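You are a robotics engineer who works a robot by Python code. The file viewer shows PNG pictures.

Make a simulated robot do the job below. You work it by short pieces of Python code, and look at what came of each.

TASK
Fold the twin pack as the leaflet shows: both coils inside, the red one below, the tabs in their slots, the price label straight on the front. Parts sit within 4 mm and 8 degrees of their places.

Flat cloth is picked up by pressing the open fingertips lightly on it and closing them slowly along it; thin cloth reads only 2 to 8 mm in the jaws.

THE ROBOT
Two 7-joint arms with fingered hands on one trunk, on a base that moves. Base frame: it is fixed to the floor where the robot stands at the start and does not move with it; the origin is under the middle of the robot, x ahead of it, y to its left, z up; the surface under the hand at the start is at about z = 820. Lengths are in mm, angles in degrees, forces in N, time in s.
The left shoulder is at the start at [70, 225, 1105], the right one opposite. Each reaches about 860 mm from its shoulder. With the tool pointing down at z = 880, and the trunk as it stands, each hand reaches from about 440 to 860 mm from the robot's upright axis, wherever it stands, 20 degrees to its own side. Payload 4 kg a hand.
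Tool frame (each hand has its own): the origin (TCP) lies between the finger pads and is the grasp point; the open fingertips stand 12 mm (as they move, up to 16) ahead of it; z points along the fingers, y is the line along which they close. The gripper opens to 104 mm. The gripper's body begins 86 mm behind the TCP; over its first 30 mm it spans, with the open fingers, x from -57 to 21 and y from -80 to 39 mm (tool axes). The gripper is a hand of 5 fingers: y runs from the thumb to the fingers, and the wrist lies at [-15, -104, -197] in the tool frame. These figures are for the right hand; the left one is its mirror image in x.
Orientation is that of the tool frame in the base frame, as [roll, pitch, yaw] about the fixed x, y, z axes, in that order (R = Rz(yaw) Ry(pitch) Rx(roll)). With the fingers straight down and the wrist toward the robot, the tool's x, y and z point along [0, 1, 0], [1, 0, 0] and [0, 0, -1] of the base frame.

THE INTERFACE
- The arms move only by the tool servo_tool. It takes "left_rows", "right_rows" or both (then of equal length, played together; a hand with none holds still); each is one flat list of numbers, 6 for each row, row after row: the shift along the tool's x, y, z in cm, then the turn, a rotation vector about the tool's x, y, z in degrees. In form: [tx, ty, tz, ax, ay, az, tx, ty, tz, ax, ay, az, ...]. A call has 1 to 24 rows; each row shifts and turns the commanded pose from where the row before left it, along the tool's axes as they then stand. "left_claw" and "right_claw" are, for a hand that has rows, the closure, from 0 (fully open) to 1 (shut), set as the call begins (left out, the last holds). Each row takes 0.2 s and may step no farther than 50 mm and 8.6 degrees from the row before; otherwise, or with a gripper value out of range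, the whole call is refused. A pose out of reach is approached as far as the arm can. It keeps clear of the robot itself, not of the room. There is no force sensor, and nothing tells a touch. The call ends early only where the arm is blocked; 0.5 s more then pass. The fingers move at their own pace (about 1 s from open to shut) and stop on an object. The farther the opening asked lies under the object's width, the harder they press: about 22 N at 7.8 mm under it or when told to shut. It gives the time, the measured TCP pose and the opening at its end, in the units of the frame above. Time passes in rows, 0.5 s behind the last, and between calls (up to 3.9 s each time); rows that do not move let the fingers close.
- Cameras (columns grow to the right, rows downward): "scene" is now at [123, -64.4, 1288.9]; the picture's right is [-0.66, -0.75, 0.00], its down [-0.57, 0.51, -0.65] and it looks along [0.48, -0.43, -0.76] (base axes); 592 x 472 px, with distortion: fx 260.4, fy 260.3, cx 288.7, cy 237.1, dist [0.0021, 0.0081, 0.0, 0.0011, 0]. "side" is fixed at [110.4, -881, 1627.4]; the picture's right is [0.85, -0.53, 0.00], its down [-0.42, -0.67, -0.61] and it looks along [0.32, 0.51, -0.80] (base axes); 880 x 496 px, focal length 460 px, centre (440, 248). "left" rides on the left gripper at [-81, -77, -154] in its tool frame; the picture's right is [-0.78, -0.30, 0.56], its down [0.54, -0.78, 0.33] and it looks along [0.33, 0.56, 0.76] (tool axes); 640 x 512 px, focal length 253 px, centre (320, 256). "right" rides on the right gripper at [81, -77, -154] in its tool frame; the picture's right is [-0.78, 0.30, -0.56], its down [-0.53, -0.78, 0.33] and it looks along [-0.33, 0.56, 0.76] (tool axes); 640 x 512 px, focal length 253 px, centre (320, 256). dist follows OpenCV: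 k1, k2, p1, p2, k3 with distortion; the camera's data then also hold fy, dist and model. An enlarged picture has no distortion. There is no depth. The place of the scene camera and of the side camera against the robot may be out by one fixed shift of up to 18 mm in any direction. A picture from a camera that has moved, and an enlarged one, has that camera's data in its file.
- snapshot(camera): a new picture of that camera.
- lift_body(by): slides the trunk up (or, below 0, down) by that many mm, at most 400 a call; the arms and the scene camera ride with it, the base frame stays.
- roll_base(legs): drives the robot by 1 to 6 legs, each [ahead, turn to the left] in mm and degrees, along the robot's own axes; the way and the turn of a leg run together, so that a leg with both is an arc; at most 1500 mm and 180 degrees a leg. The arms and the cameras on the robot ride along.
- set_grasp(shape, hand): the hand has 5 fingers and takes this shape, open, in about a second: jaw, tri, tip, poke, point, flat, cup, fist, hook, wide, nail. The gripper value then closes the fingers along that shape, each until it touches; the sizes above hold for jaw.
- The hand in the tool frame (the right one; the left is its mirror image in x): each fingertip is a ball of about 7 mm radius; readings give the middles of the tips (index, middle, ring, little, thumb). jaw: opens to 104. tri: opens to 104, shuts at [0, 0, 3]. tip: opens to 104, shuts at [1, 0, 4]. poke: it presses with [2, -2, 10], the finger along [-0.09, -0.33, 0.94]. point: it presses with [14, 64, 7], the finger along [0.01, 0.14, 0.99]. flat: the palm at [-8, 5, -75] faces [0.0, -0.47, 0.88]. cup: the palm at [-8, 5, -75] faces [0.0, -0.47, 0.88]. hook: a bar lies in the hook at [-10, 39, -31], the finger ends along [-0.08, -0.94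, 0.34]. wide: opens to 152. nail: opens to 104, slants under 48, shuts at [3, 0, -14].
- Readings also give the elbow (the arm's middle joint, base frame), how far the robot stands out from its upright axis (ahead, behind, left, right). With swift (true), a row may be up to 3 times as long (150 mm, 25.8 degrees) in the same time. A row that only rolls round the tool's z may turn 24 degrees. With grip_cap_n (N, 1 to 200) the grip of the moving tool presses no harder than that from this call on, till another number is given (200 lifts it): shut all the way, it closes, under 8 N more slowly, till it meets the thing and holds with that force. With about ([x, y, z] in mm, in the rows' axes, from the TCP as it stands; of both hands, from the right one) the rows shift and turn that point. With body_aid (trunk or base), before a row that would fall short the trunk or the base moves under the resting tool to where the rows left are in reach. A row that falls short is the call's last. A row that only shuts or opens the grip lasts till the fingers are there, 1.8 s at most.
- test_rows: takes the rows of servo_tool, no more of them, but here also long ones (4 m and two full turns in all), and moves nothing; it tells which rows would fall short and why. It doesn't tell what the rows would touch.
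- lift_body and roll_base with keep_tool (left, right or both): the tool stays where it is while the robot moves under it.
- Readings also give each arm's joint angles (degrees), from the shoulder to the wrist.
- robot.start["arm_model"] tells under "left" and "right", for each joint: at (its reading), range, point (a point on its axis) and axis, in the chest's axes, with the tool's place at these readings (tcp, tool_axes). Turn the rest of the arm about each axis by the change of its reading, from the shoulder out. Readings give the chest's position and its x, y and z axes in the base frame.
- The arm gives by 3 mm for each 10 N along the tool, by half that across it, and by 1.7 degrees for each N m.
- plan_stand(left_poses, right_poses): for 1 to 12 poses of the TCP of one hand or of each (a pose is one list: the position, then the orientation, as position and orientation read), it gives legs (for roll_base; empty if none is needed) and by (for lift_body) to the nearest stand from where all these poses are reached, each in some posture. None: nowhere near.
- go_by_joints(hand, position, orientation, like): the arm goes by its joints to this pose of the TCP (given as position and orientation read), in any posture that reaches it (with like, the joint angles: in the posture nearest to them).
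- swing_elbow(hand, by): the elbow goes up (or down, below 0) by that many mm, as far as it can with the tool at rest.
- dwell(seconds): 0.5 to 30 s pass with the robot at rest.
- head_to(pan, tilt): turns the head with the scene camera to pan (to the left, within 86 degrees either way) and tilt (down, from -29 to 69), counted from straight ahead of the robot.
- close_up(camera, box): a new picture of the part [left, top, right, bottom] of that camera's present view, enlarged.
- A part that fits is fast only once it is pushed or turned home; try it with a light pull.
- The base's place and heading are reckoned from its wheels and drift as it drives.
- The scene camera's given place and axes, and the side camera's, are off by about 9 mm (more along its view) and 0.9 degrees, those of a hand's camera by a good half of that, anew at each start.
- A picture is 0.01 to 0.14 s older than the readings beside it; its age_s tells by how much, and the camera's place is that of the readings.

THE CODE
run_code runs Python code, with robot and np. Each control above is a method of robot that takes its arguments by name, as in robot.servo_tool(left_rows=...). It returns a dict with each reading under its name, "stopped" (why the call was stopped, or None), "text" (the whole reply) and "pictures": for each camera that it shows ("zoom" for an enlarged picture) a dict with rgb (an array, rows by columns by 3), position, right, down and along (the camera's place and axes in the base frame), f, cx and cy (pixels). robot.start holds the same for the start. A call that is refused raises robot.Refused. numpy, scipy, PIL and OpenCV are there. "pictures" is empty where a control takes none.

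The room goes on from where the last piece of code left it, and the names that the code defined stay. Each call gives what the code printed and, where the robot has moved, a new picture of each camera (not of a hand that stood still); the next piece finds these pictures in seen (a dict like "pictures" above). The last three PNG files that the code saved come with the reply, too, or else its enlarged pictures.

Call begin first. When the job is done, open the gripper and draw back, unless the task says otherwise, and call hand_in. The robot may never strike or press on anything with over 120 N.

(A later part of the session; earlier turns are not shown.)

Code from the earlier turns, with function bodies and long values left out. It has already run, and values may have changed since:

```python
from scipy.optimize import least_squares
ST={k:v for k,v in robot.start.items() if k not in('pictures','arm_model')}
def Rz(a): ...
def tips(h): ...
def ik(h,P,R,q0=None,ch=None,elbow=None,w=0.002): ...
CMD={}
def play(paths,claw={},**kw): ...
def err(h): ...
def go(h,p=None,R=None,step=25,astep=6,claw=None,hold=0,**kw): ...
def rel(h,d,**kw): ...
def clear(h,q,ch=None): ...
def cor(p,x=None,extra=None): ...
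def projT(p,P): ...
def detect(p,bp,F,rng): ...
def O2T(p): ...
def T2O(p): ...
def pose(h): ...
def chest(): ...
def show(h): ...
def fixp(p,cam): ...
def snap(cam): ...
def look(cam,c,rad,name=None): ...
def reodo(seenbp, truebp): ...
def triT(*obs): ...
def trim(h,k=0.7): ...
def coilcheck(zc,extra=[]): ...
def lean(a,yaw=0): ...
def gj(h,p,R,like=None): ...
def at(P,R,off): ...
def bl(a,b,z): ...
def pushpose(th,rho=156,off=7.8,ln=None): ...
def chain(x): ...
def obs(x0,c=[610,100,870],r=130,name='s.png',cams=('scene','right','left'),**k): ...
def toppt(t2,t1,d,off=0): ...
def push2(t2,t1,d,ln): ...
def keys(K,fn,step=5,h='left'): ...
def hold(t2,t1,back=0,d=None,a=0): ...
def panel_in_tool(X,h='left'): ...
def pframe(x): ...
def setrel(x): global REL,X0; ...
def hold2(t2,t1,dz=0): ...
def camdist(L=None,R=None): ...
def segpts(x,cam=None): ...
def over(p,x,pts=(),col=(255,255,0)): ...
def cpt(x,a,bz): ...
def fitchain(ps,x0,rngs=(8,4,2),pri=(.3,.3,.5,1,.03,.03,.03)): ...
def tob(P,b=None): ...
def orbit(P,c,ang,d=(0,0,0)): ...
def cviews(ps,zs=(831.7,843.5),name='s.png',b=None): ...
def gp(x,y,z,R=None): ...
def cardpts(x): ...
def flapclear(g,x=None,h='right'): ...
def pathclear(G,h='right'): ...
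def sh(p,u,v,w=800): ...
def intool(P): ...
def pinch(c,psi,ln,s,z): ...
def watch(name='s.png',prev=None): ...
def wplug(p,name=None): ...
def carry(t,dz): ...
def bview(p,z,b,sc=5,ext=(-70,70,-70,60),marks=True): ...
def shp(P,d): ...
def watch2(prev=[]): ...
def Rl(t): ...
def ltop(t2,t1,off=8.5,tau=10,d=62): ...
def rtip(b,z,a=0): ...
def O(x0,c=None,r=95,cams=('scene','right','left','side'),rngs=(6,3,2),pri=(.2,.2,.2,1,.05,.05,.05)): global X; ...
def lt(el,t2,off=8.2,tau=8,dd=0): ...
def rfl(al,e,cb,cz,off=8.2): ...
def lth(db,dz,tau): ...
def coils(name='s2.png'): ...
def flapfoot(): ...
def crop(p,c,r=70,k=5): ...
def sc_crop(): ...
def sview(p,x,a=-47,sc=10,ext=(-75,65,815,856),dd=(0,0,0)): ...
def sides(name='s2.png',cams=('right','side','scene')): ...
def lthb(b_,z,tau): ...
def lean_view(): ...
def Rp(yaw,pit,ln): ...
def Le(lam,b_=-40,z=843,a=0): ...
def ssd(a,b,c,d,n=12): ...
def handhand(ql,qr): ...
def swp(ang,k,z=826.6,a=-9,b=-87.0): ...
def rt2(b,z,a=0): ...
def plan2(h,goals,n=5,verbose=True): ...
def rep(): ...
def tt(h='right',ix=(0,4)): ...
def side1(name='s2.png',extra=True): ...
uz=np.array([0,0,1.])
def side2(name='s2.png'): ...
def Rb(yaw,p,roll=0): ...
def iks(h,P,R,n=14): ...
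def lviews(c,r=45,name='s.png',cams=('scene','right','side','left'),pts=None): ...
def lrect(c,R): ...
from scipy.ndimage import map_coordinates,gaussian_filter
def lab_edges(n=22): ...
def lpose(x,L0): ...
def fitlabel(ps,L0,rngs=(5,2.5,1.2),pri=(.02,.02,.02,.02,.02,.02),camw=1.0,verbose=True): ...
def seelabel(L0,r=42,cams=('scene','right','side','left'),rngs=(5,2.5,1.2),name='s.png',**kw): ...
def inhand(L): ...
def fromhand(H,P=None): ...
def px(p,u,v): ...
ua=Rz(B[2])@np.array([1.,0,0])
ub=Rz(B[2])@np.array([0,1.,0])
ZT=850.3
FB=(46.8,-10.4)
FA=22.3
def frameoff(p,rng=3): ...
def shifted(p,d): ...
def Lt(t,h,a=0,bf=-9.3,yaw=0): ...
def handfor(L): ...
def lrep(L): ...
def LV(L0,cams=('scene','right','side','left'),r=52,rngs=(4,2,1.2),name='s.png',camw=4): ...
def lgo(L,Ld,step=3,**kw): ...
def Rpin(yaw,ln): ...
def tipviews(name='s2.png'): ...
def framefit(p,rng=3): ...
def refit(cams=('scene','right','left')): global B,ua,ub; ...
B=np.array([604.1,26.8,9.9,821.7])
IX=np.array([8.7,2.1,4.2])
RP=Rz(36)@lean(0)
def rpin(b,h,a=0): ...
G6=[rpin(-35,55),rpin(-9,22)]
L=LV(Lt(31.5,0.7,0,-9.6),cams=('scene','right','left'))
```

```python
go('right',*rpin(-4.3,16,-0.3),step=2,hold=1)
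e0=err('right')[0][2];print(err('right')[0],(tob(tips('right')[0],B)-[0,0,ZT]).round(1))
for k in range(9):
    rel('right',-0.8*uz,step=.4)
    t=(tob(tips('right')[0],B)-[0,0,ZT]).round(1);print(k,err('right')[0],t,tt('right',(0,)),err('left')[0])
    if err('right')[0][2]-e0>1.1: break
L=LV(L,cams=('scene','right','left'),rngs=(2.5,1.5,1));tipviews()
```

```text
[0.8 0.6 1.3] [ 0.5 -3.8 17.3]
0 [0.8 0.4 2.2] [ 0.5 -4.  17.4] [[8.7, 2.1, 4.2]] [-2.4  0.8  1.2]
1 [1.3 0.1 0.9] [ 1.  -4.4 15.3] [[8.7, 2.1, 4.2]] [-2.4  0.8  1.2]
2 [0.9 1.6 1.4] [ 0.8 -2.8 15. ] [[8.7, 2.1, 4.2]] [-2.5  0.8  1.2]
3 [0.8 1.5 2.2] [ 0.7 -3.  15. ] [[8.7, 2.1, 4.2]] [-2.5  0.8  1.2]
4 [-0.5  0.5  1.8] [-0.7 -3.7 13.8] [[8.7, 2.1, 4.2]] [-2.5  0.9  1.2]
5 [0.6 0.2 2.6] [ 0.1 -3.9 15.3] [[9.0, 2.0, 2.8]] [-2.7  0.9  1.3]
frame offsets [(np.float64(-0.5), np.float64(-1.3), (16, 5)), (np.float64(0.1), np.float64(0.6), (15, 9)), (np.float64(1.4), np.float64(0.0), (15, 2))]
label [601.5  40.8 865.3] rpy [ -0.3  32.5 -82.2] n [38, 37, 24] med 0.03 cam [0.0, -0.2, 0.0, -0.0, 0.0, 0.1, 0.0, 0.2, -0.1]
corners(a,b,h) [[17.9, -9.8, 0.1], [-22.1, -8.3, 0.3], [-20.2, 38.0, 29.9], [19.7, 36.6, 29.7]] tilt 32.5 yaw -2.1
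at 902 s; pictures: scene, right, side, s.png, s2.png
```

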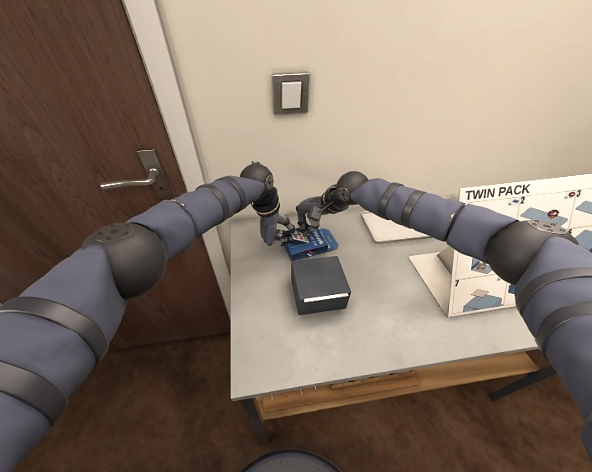

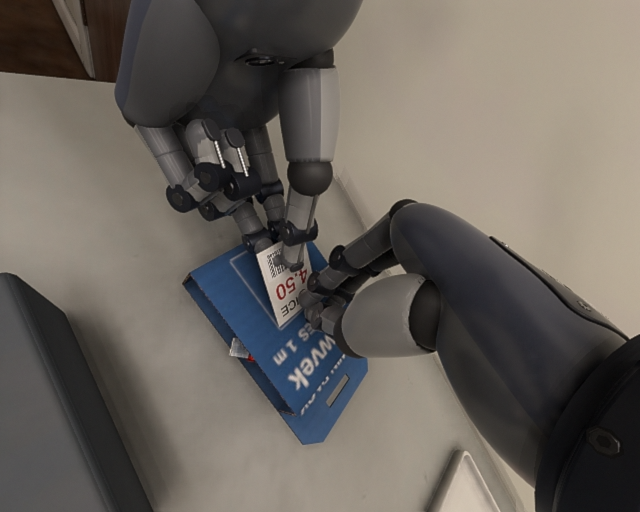

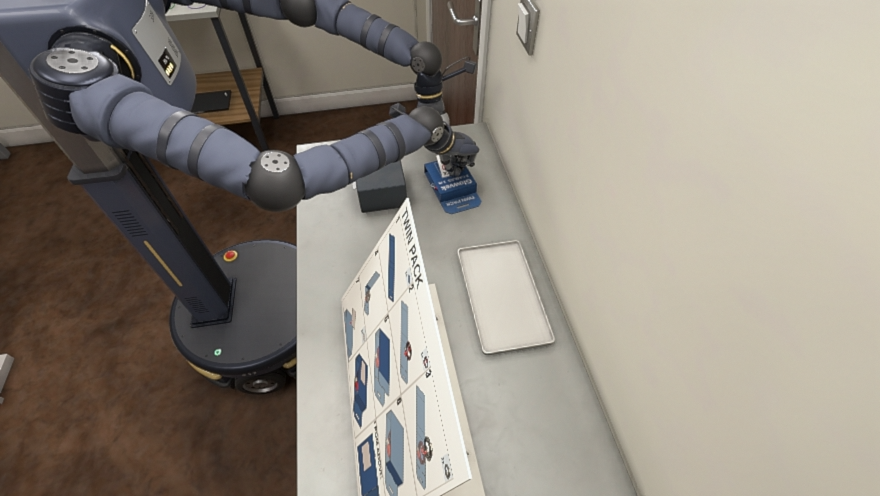

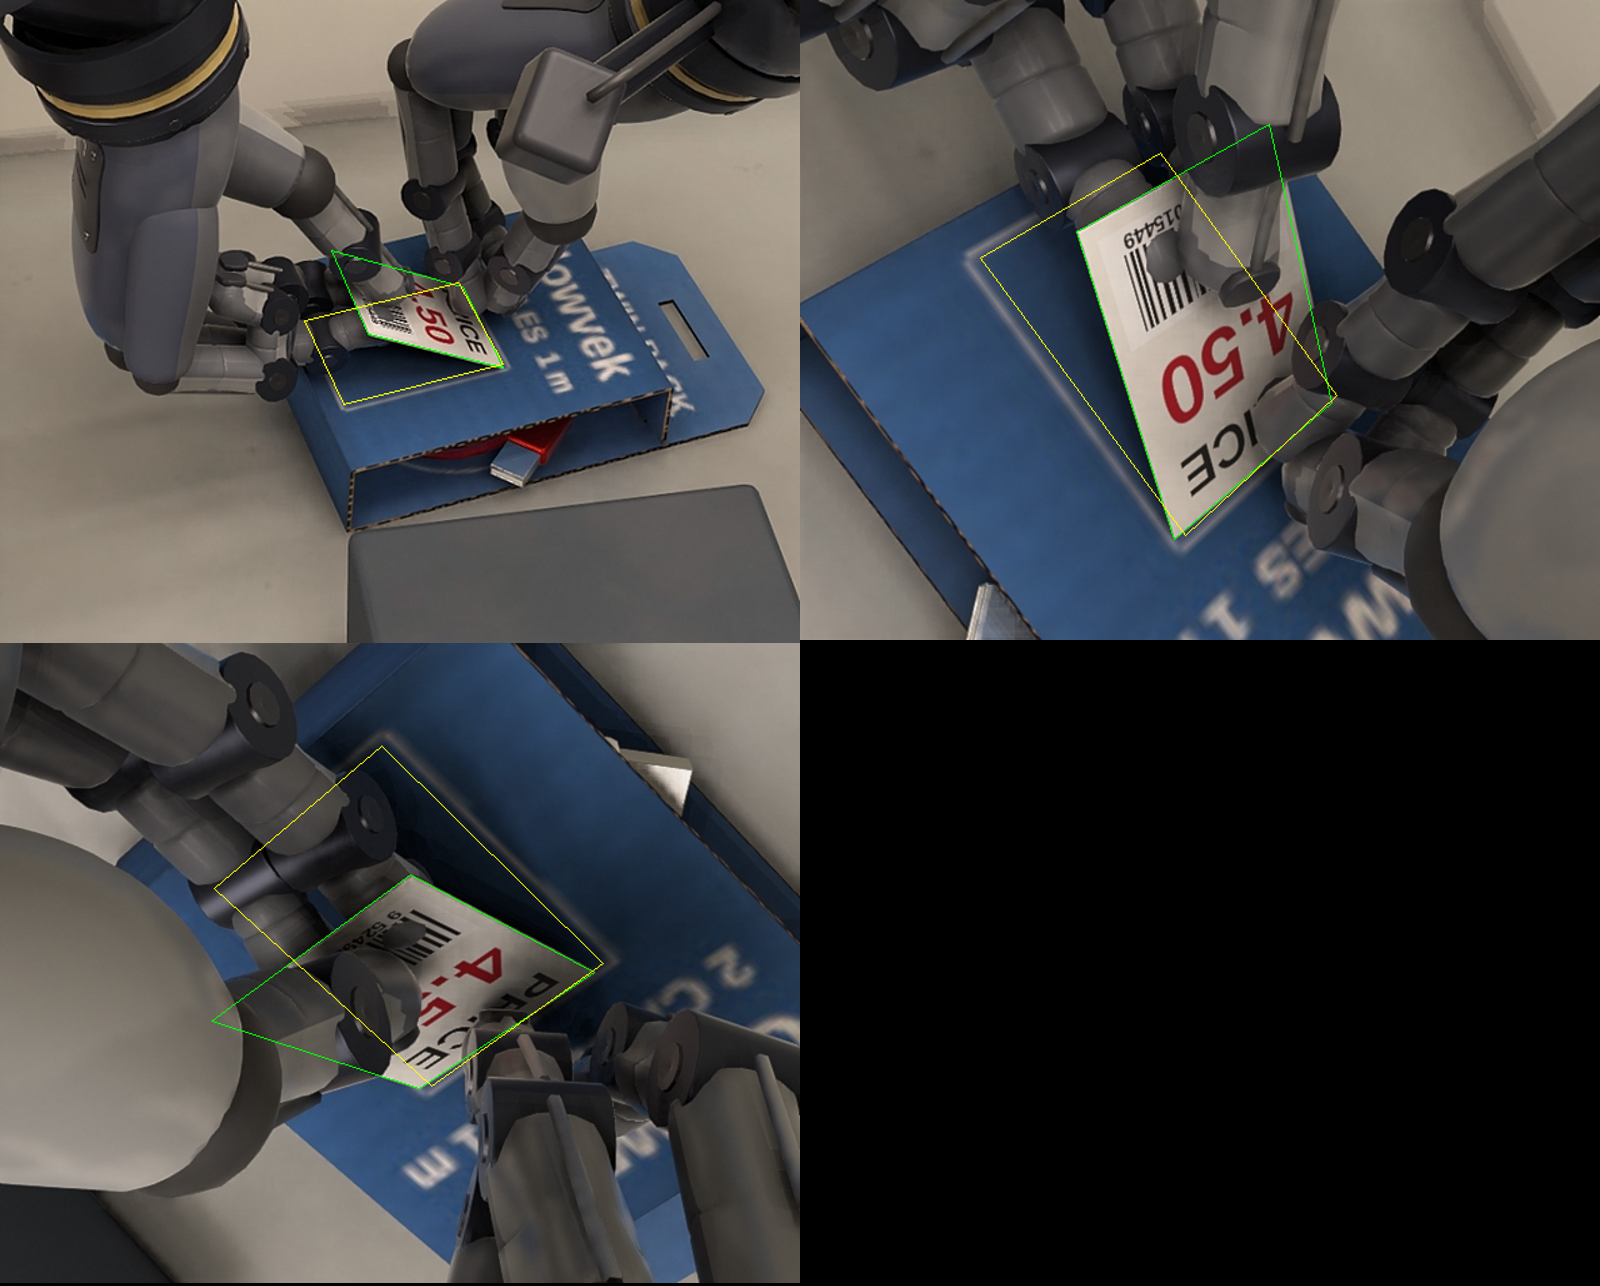

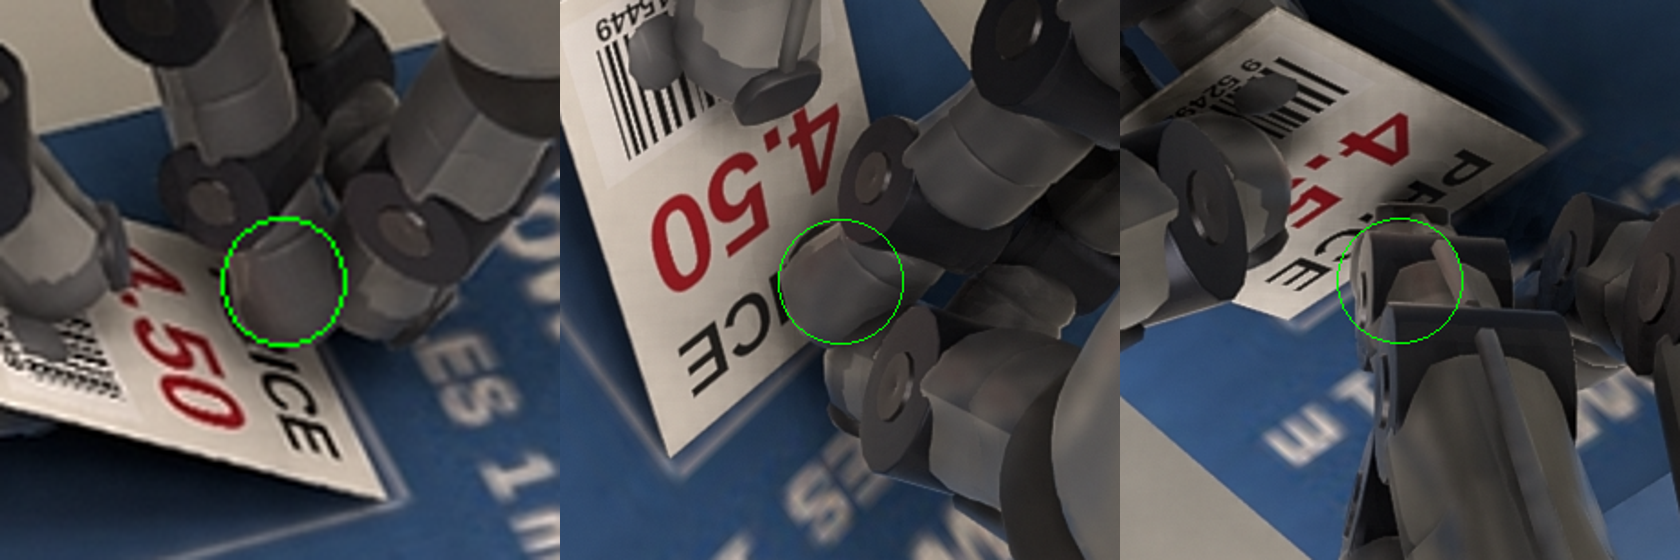

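```python
rel('right',1.6*ua,step=.4)
L=LV(L,cams=('scene','right','left'),rngs=(2.5,1.5,1));print(err('right')[0])
R0=CMD['right'];L0=CMD['left']
play({'left':[(L0[0]+uz*d,L0[1]) for d in (.5,1,1,1,1)],'right':[(R0[0]-uz*d,R0[1]) for d in (.3,.5,.5,.5,.5)]},{'left':0.95})
print(ST['left_gripper_width'],tt('left',(0,1,4)),err('left')[0],err('right')[0],(tob(tips('right')[0],B)-[0,0,ZT]).round(1),tt('right',(0,1,4)))
L=LV(Lt(30,0.4),cams=('scene','right','left'),rngs=(4,2,1))
```

```text
frame offsets [(np.float64(-0.4), np.float64(-1.2), (16, 4)), (np.float64(-1.6), np.float64(0.1), (15, 8)), (np.float64(0.4), np.float64(-0.0), (16, 2))]
label [601.7  41.1 865. ] rpy [ -0.3  32.3 -82.1] n [39, 38, 25] med 0.03 cam [0.1, -0.4, 0.1, 0.1, -0.1, 0.1, -0.1, 0.4, -0.2]
corners(a,b,h) [[18.2, -9.5, -0.0], [-21.8, -8.2, 0.1], [-20.1, 38.3, 29.5], [19.9, 36.9, 29.3]] tilt 32.3 yaw -1.9
[ 0.3 -0.1  1.7]
2.7 [[-9.7, 11.1, 4.0], [8.9, 9.3, 5.4], [0.7, -9.6, 3.5]] [-2.6  1.2  1.7] [0.5 0.4 1.7] [ 1.  -4.4 12.9] [[8.7, 1.2, 3.7], [-9.7, 2.1, 3.3], [-0.3, -3.0, 1.3]]
frame offsets [(np.float64(-0.3), np.float64(-1.2), (16, 6)), (np.float64(-1.5), np.float64(0.4), (16, 9)), (np.float64(0.7), np.float64(1.8), (18, 3))]
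label [602.1  41.8 863.9] rpy [  0.5  29.1 -82.3] n [42, 40, 20] med 0.03 cam [0.0, 0.0, -0.0, -0.1, 0.1, 0.1, 0.1, -0.2, -0.1]
corners(a,b,h) [[18.5, -10.0, 0.4], [-21.4, -8.1, 0.0], [-19.4, 39.9, 26.8], [20.5, 38.1, 27.1]] tilt 29.1 yaw -2.6
at 905 s; pictures: scene, side, s.png
```

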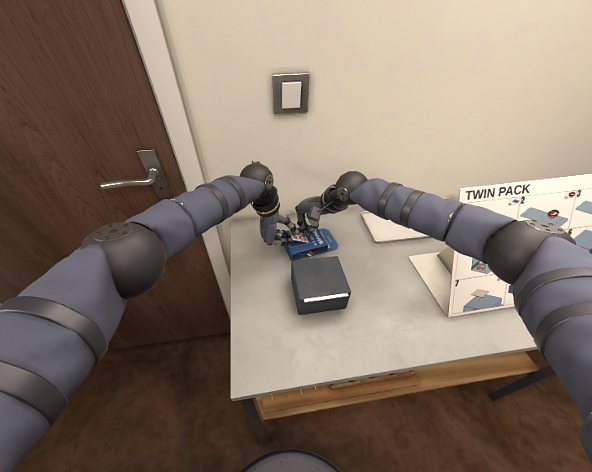

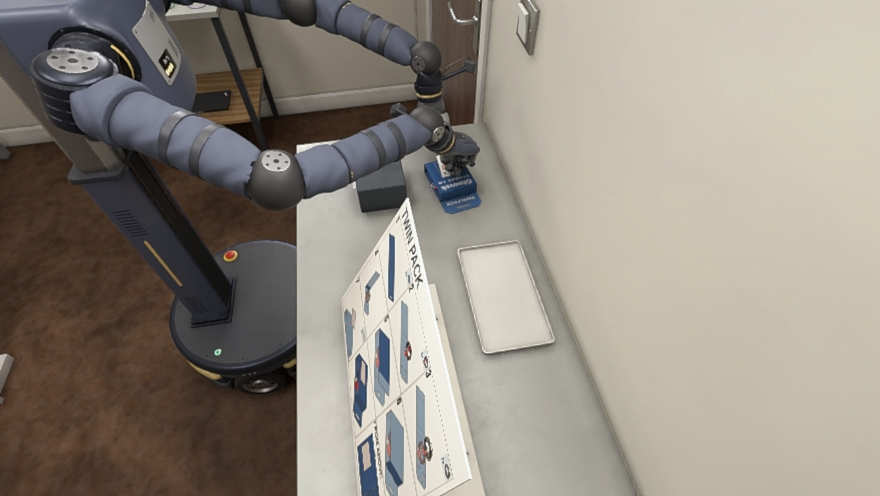

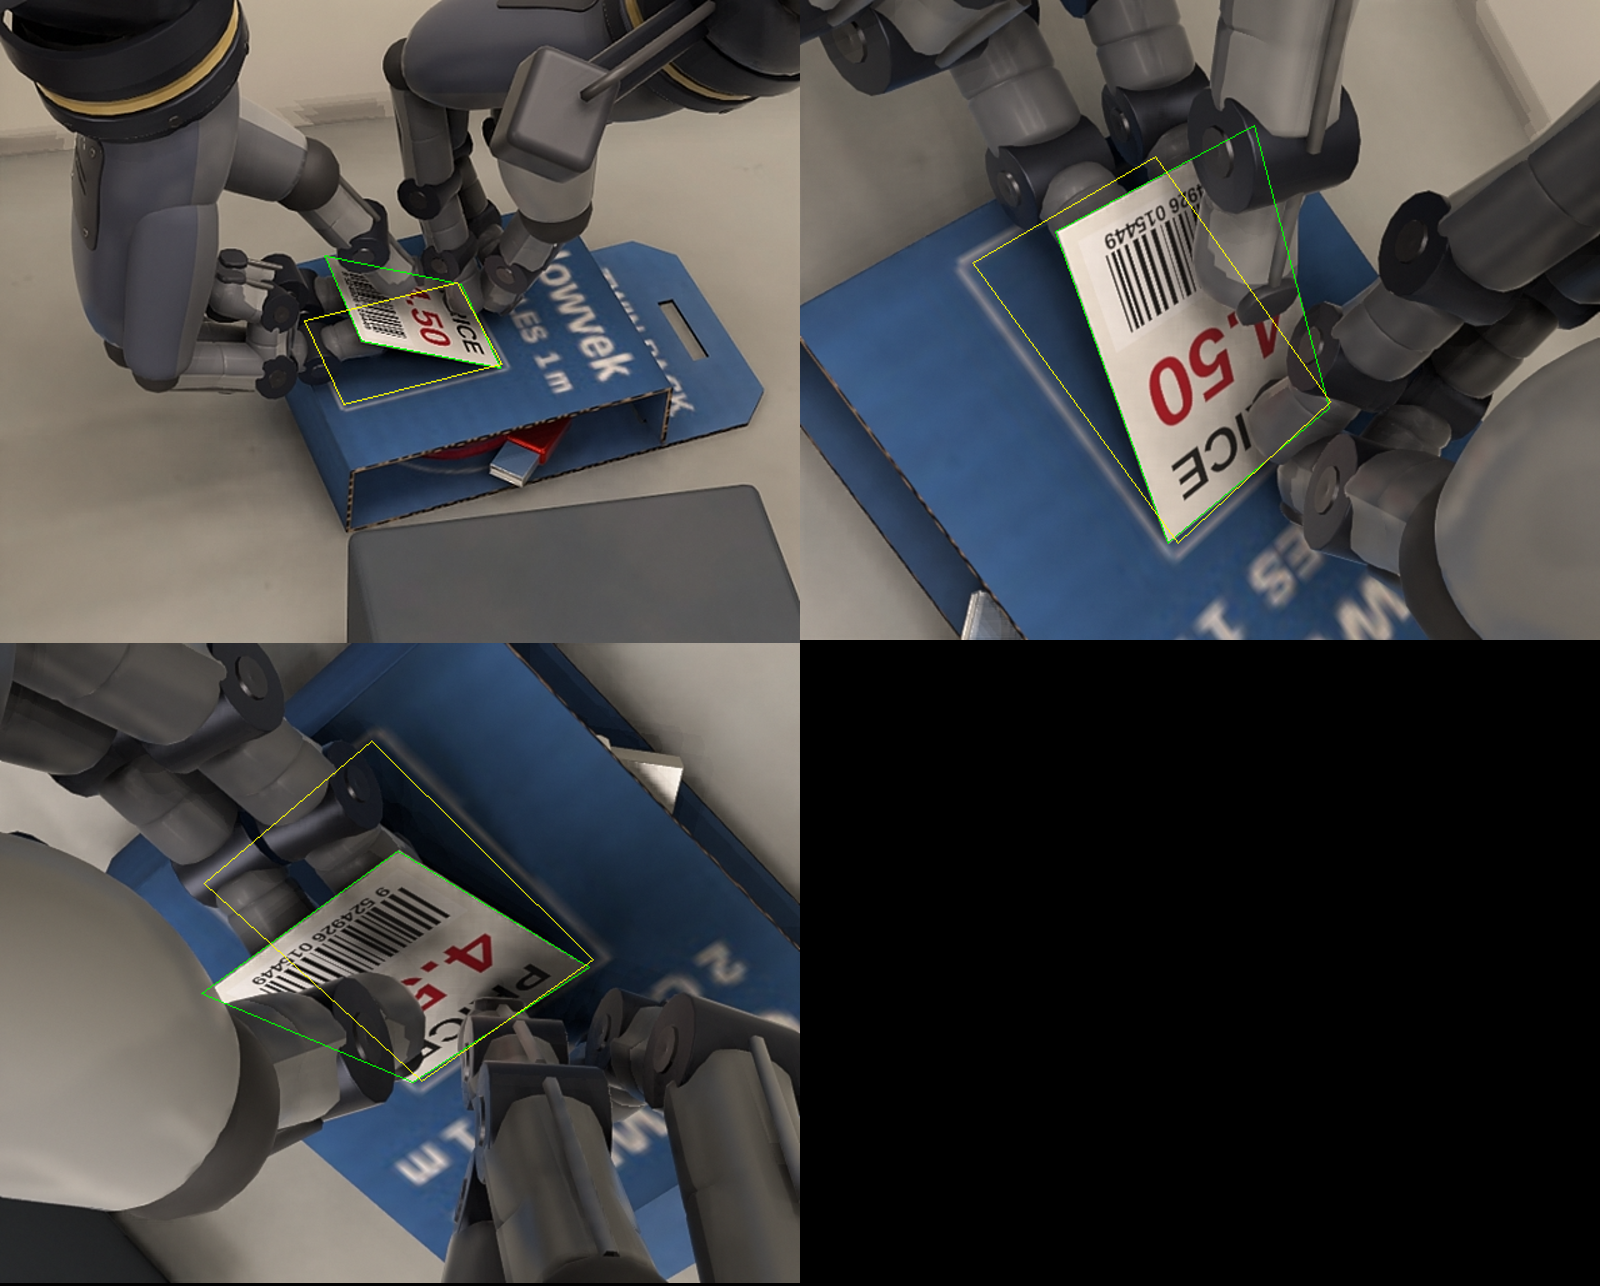

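```python
R0=CMD['right'];L0=CMD['left']
xs=np.array([0,1.5,3,4.5,6,7.5,9,9])
play({'left':[(L0[0]+ub*x-ua*x*.12,L0[1]) for x in xs],'right':[(R0[0]-uz*(.5+.1*x),R0[1]) for x in xs]})
print(err('left')[0],err('right')[0],(tob(tips('right')[0],B)-[0,0,ZT]).round(1),tt('right',(0,1,4)))
L=LV(Lt(25,0.3,-1.4,-9,-2),cams=('scene','right','left'),rngs=(4,2,1))
```

```text
[-4.2  1.4  1. ] [0.7 0.8 1.7] [ 2.1 -4.2 12.5] [[8.2, 1.8, 2.8], [-9.7, 2.1, 3.3], [-0.3, -3.0, 1.3]]
frame offsets [(np.float64(-0.1), np.float64(-1.0), (15, 9)), (np.float64(-0.9), np.float64(0.4), (16, 10)), (np.float64(-0.5), np.float64(0.8), (15, 5))]
label [602.   43.3 862.4] rpy [  0.1  25.2 -83.2] n [40, 46, 36] med 0.04 cam [-0.0, -0.0, -0.1, -0.1, 0.0, -0.0, 0.1, -0.0, 0.1]
corners(a,b,h) [[18.3, -9.5, 0.4], [-21.6, -7.2, 0.3], [-18.8, 42.5, 23.8], [21.1, 40.2, 23.8]] tilt 25.2 yaw -3.2
at 907 s; pictures: scene, left, side, s.png
```

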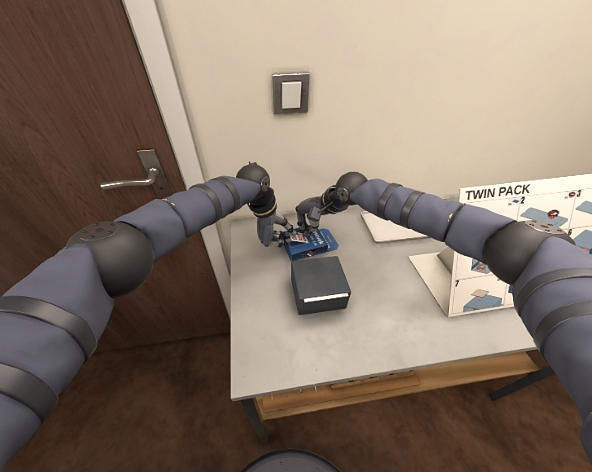

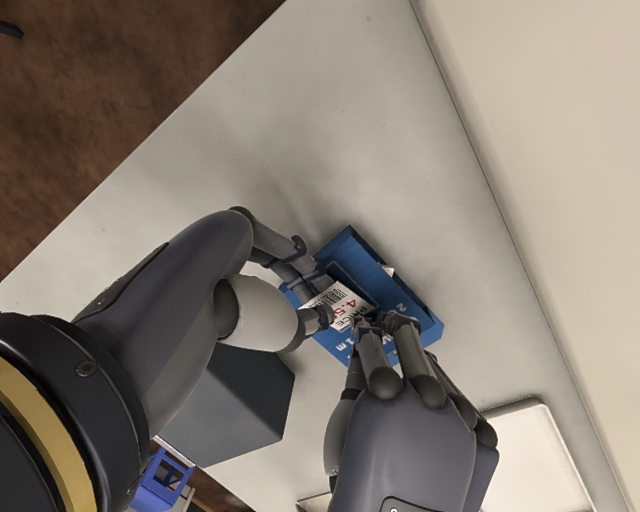

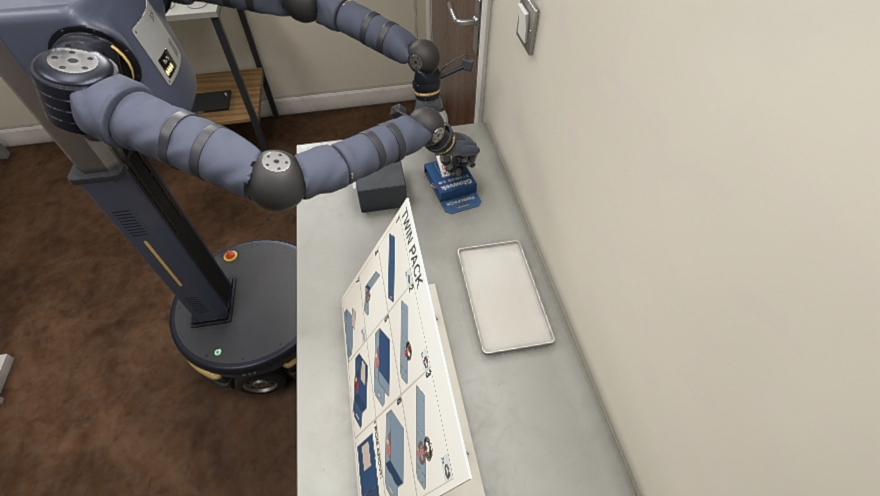

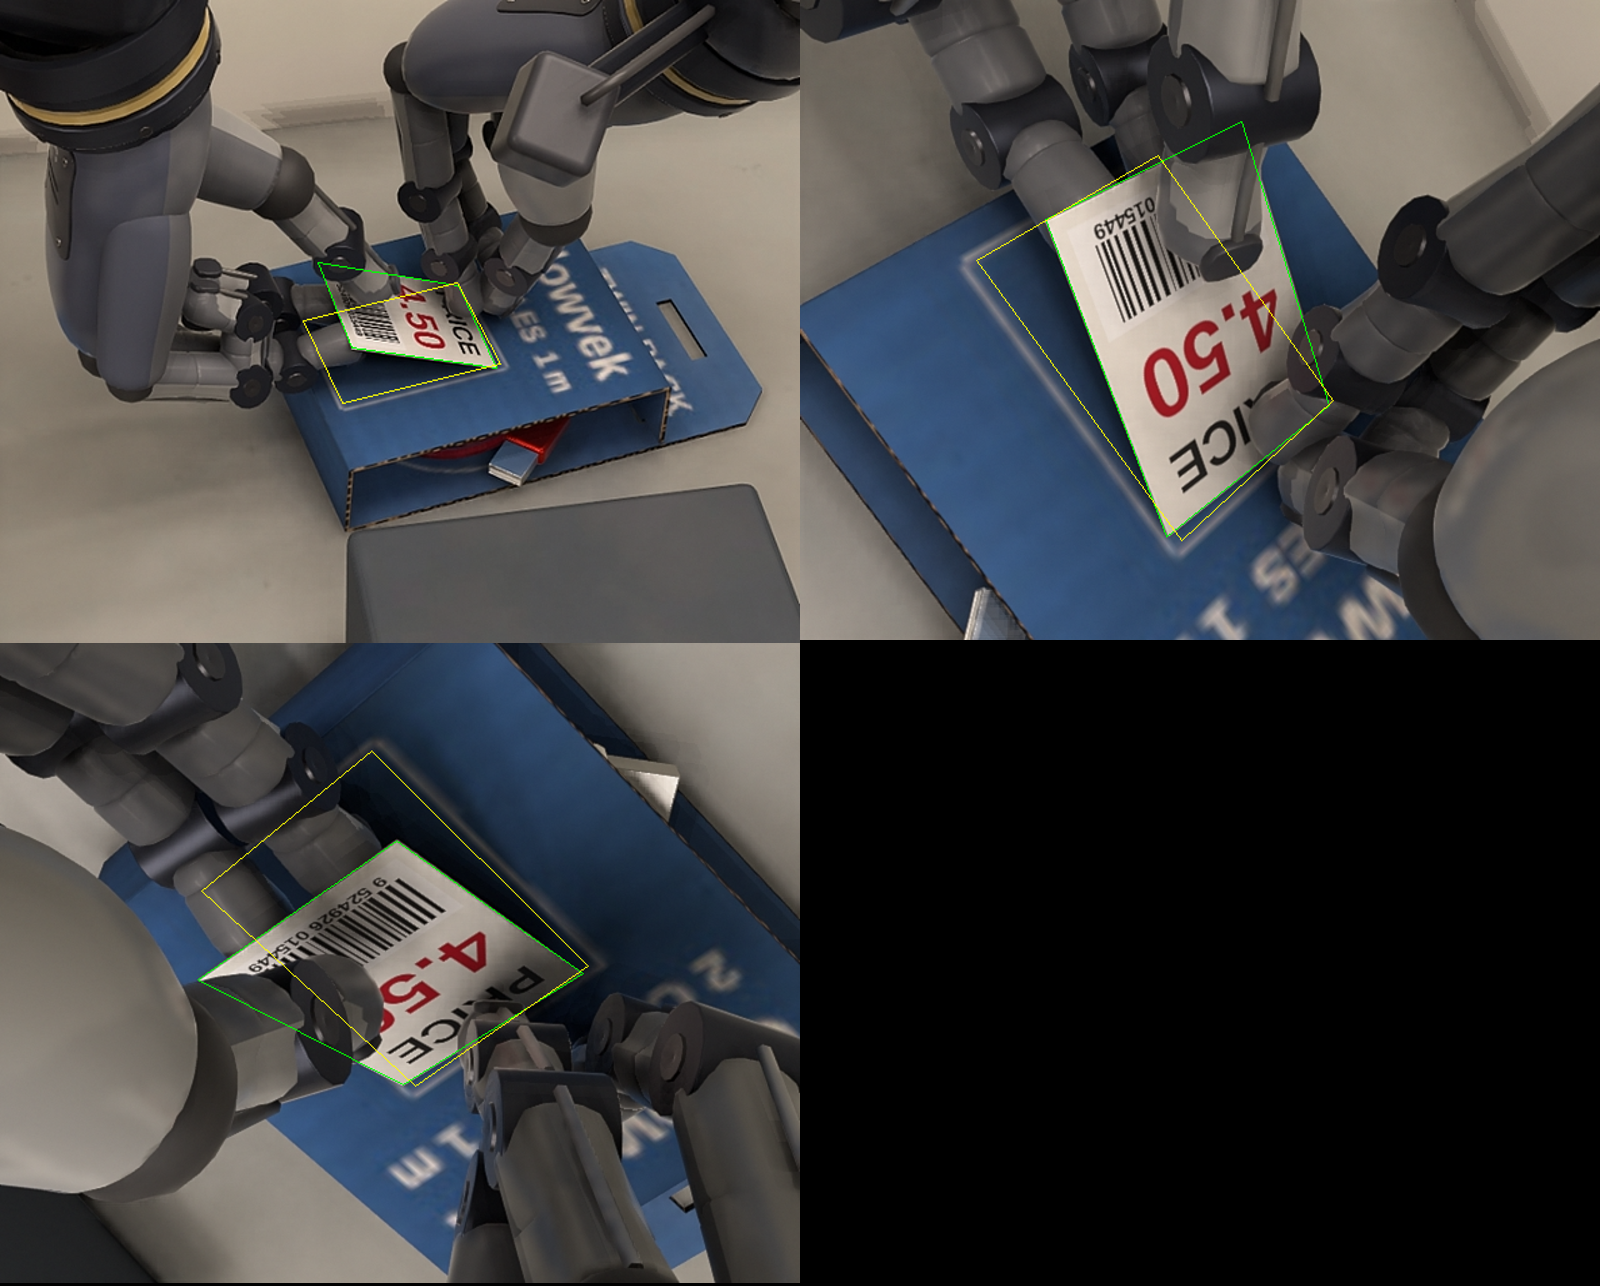

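```python
show('left'); show('right')
print(B, L if 'L' in globals() else None)
```

```text
left p [595.1  67.1 877.8] y [-0.023, 0.62, -0.784] z [0.08, -0.781, -0.619] w 2.9 elb [ 325.4  344.1 1142.6] q [ 79.3  -4.8 -95.4  34.7 -82.7  67.  -47.5]
right p [611.3  15.6 865.5] y [0.808, 0.589, -0.0] z [-0.004, 0.006, -1.0] w 0.0 elb [ 272.5 -216.4 1117.1] q [ 71.5  31.3 -83.3  66.7  78.4 -44.   -2.3]
[605.1  27.1  10.  821.7] (array([602. ,  43.3, 862.4]), array([[ 0.1,  1. ,  0. ],
       [-0.9,  0.1, -0.4],
       [-0.4,  0. ,  0.9]]))
at 907 s; pictures: none, as the robot has not moved
```

```python
L=LV(L,cams=('scene','right','left'))
print(tt('left',0) if False else '')
for h in ('left','right'):
    print(h, [tob(p,B).round(1) for p in tips(h)], err(h))
```

```text
frame offsets [(np.float64(-0.1), np.float64(-1.0), (15, 9)), (np.float64(-0.8), np.float64(0.4), (16, 11)), (np.float64(-0.5), np.float64(0.8), (15, 5))]
label [602.   43.3 862.4] rpy [  0.1  25.2 -83.2] n [39, 47, 36] med 0.04 cam [-0.0, 0.0, -0.1, -0.1, 0.0, -0.0, 0.1, -0.0, 0.1]
corners(a,b,h) [[18.3, -9.5, 0.4], [-21.6, -7.2, 0.3], [-18.8, 42.5, 23.7], [21.1, 40.2, 23.8]] tilt 25.2 yaw -3.3

left [array([  7.5,  43.9, 866.9]), array([-11.3,  43.5, 866.9]), array([-24.6,  93.3, 920.5]), array([-36.7,  96.5, 925.8]), array([ -4.6,  32.6, 883.1])] (array([-4.2,  1.4,  1. ]), array([ 0.1, -0.1, -0.1]))
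right [array([  2.1,  -4.2, 862.8]), array([ 10.2, -20.1, 862.1]), array([  9.8, -37.4, 930.2]), array([ 15.1, -48.5, 936.7]), array([  1.5, -13.9, 864.2])] (array([0.7, 0.8, 1.7]), array([0.3, 0.2, 0.1]))
at 907 s; pictures: s.png
```

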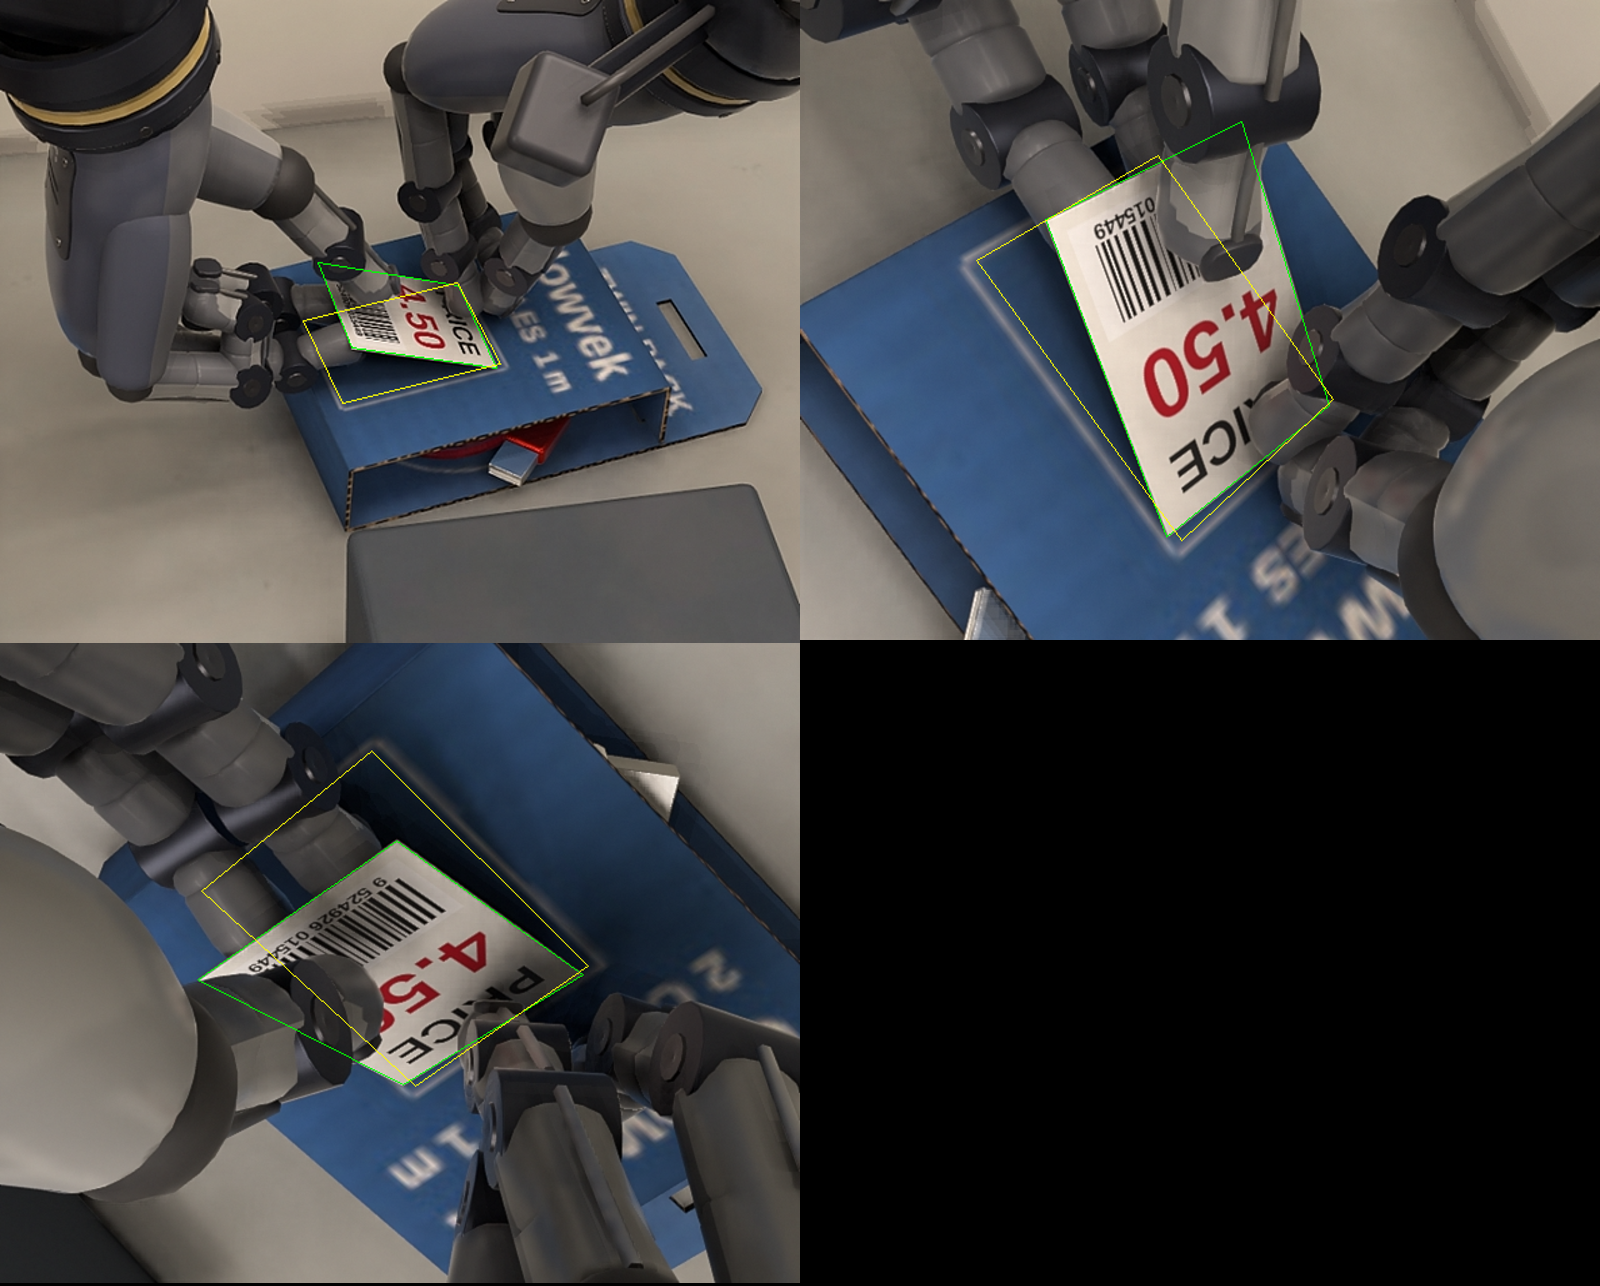

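```python
def both(dl,dr,n=5):
    pl,Rl=CMD['left'];pr,Rr=CMD['right']
    P={'left':[(pl+np.array(dl)*(i+1)/n,Rl) for i in range(n)],'right':[(pr+np.array(dr)*(i+1)/n,Rr) for i in range(n)]}
    play(P)
both(5*ub-2.0*ua,[0,0,-0.7],6)
L=LV(L,cams=('scene','right','left'))
for h in ('left','right'):
    print(h, [tob(p,B).round(1) for p in tips(h)], err(h))
```

```text
frame offsets [(np.float64(-0.1), np.float64(-1.0), (15, 9)), (np.float64(-0.9), np.float64(0.4), (16, 10)), (np.float64(0.6), np.float64(-0.3), (15, 7))]
label [602.   44.3 862.3] rpy [  0.   24.3 -83.2] n [40, 49, 38] med 0.06 cam [-0.1, -0.1, -0.2, -0.0, -0.1, -0.1, 0.1, 0.2, 0.3]
corners(a,b,h) [[18.5, -8.7, 0.7], [-21.4, -6.4, 0.7], [-18.6, 43.7, 23.3], [21.3, 41.4, 23.3]] tilt 24.3 yaw -3.2
left [array([  8.2,  45.6, 868.3]), array([-10.4,  46.4, 868.1]), array([-23.7,  96.2, 921.6]), array([-35.8,  99.4, 926.9]), array([ -3.7,  35.5, 884.4])] (array([-0.9, -0.1,  2.2]), array([ 0. , -0.1,  0. ]))
right [array([  2.4,  -3.7, 862.6]), array([ 10.5, -19.7, 862. ]), array([ 10.1, -36.8, 930.2]), array([ 15.4, -47.9, 936.7]), array([  1.8, -13.5, 864.1])] (array([0.9, 1.3, 2.3]), array([0.2, 0.3, 0. ]))
at 908 s; pictures: scene, left, side, s.png
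```

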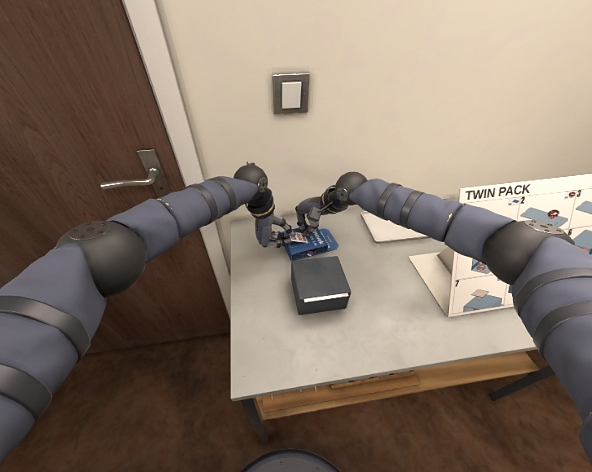

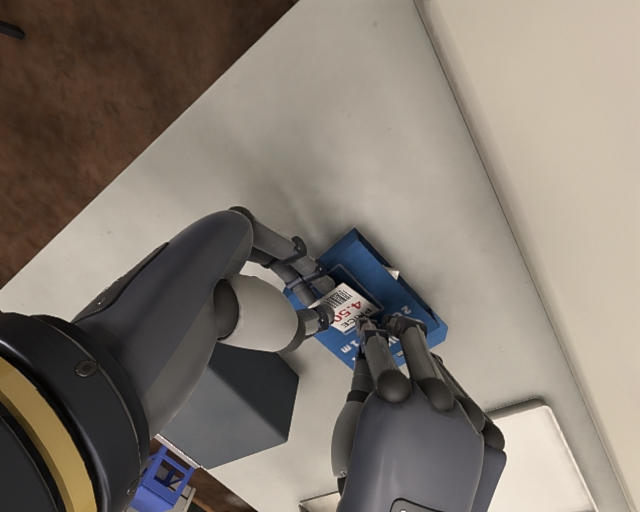

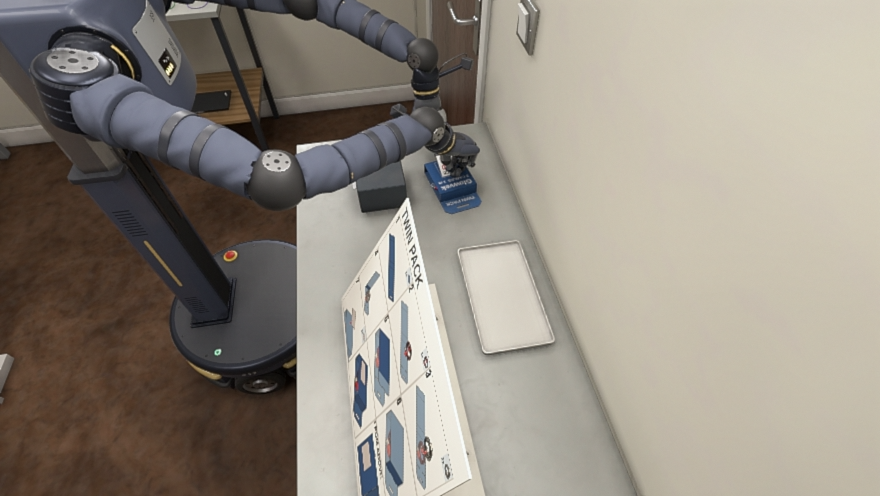

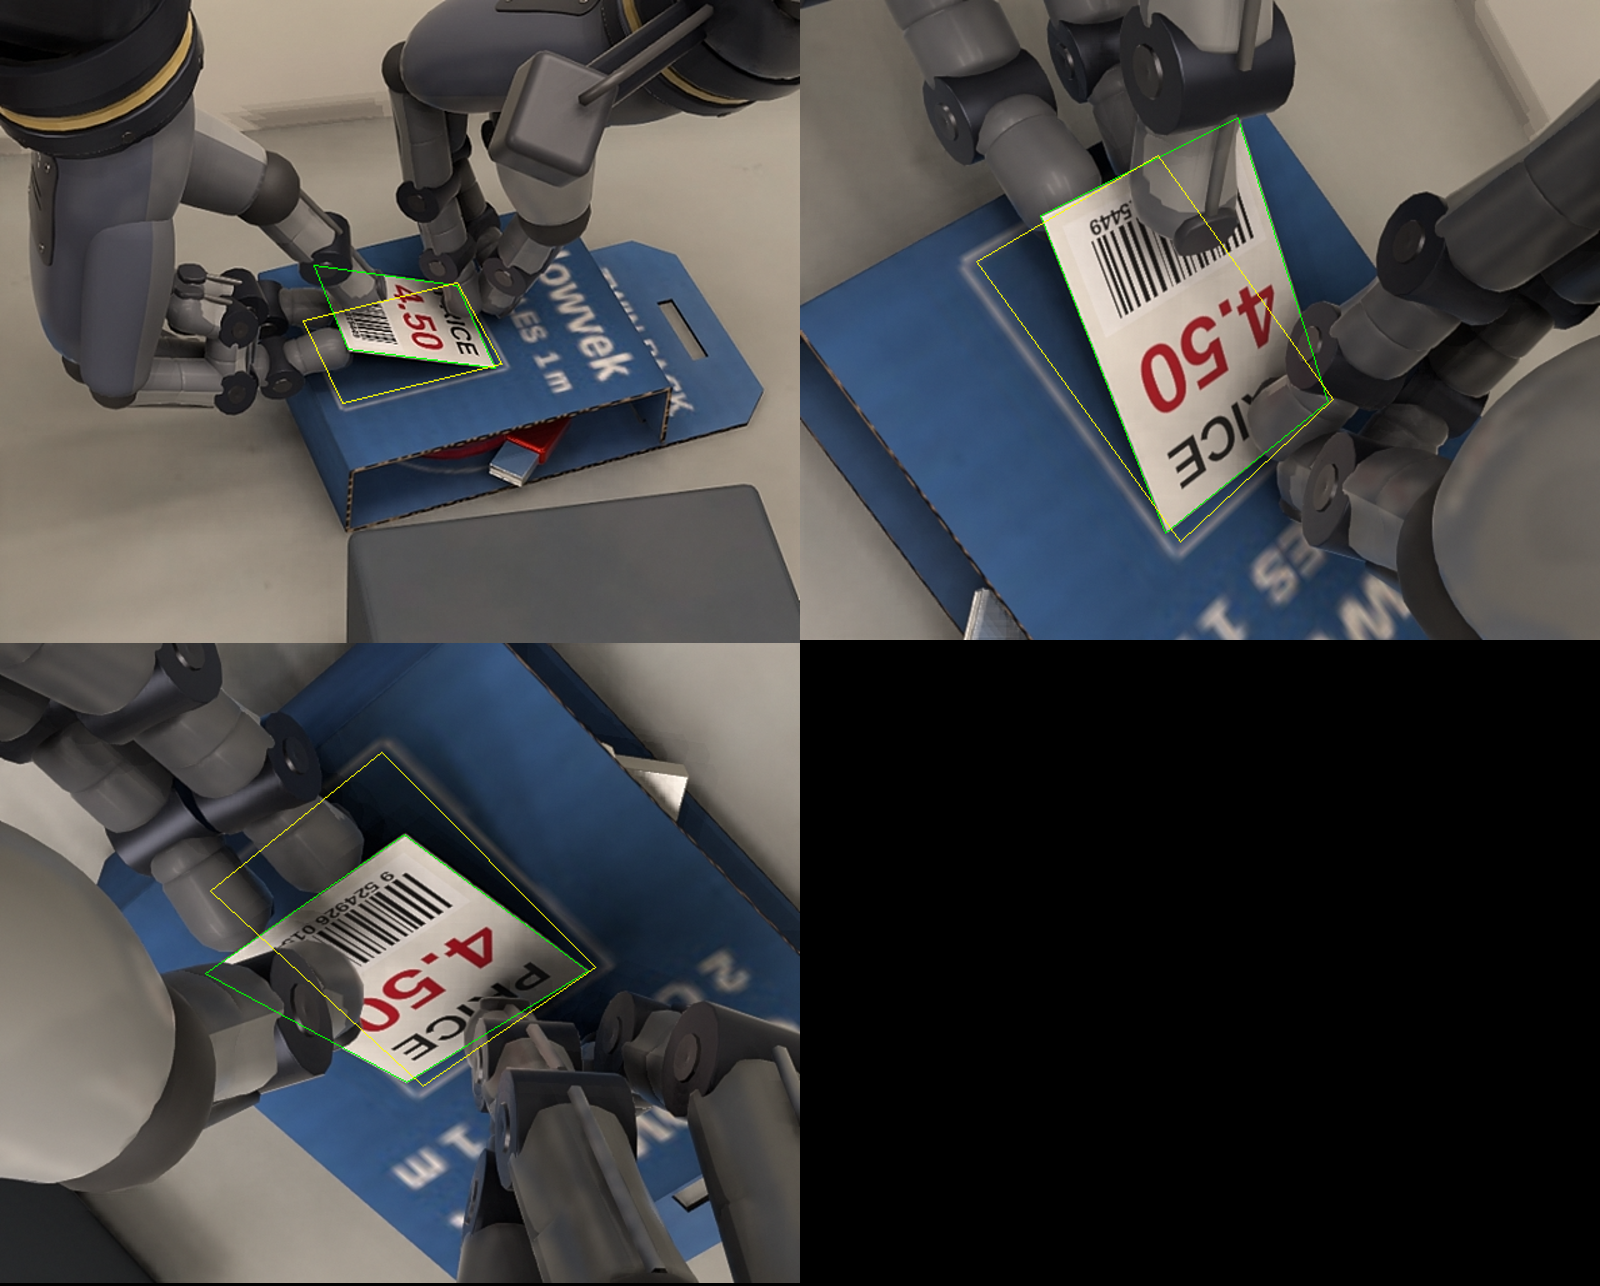

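```python
both(4*ub-1.5*ua+np.array([0,0,-1.0]),-1.2*ub+np.array([0,0,-0.5]),6)
L=LV(L,cams=('scene','right','left'))
for h in ('left','right'):
    print(h, [tob(p,B).round(1) for p in tips(h)], err(h))
```

```text
frame offsets [(np.float64(-0.1), np.float64(-1.0), (15, 10)), (np.float64(-1.4), np.float64(0.7), (16, 10)), (np.float64(-0.7), np.float64(1.6), (15, 6))]
label [602.   45.  860.3] rpy [  0.1  20.  -83.3] n [42, 50, 41] med 0.05 cam [-0.1, -0.0, -0.1, -0.1, -0.0, -0.0, 0.2, 0.1, 0.2]
corners(a,b,h) [[18.5, -8.8, 0.7], [-21.4, -6.4, 0.6], [-18.4, 45.2, 19.4], [21.5, 42.9, 19.4]] tilt 20.0 yaw -3.4
left [array([  6.5,  50. , 866.6]), array([-11.2,  52.8, 866.1]), array([-25.3,  96.1, 919.8]), array([-37.2,  99. , 923.9]), array([ -5.3,  39.9, 882.6])] (array([-1.1,  0.2,  1.5]), array([ 0.1, -0.1,  0. ]))
right [array([  1.7,  -4.7, 860.5]), array([ 10.1, -21.4, 860.5]), array([  9.7, -38.6, 928.7]), array([ 14.9, -49.6, 935.2]), array([  1.4, -15.2, 862.6])] (array([0.6, 0.7, 1.3]), array([0.2, 0.3, 0. ]))
at 910 s; pictures: scene, left, side, s.png
```

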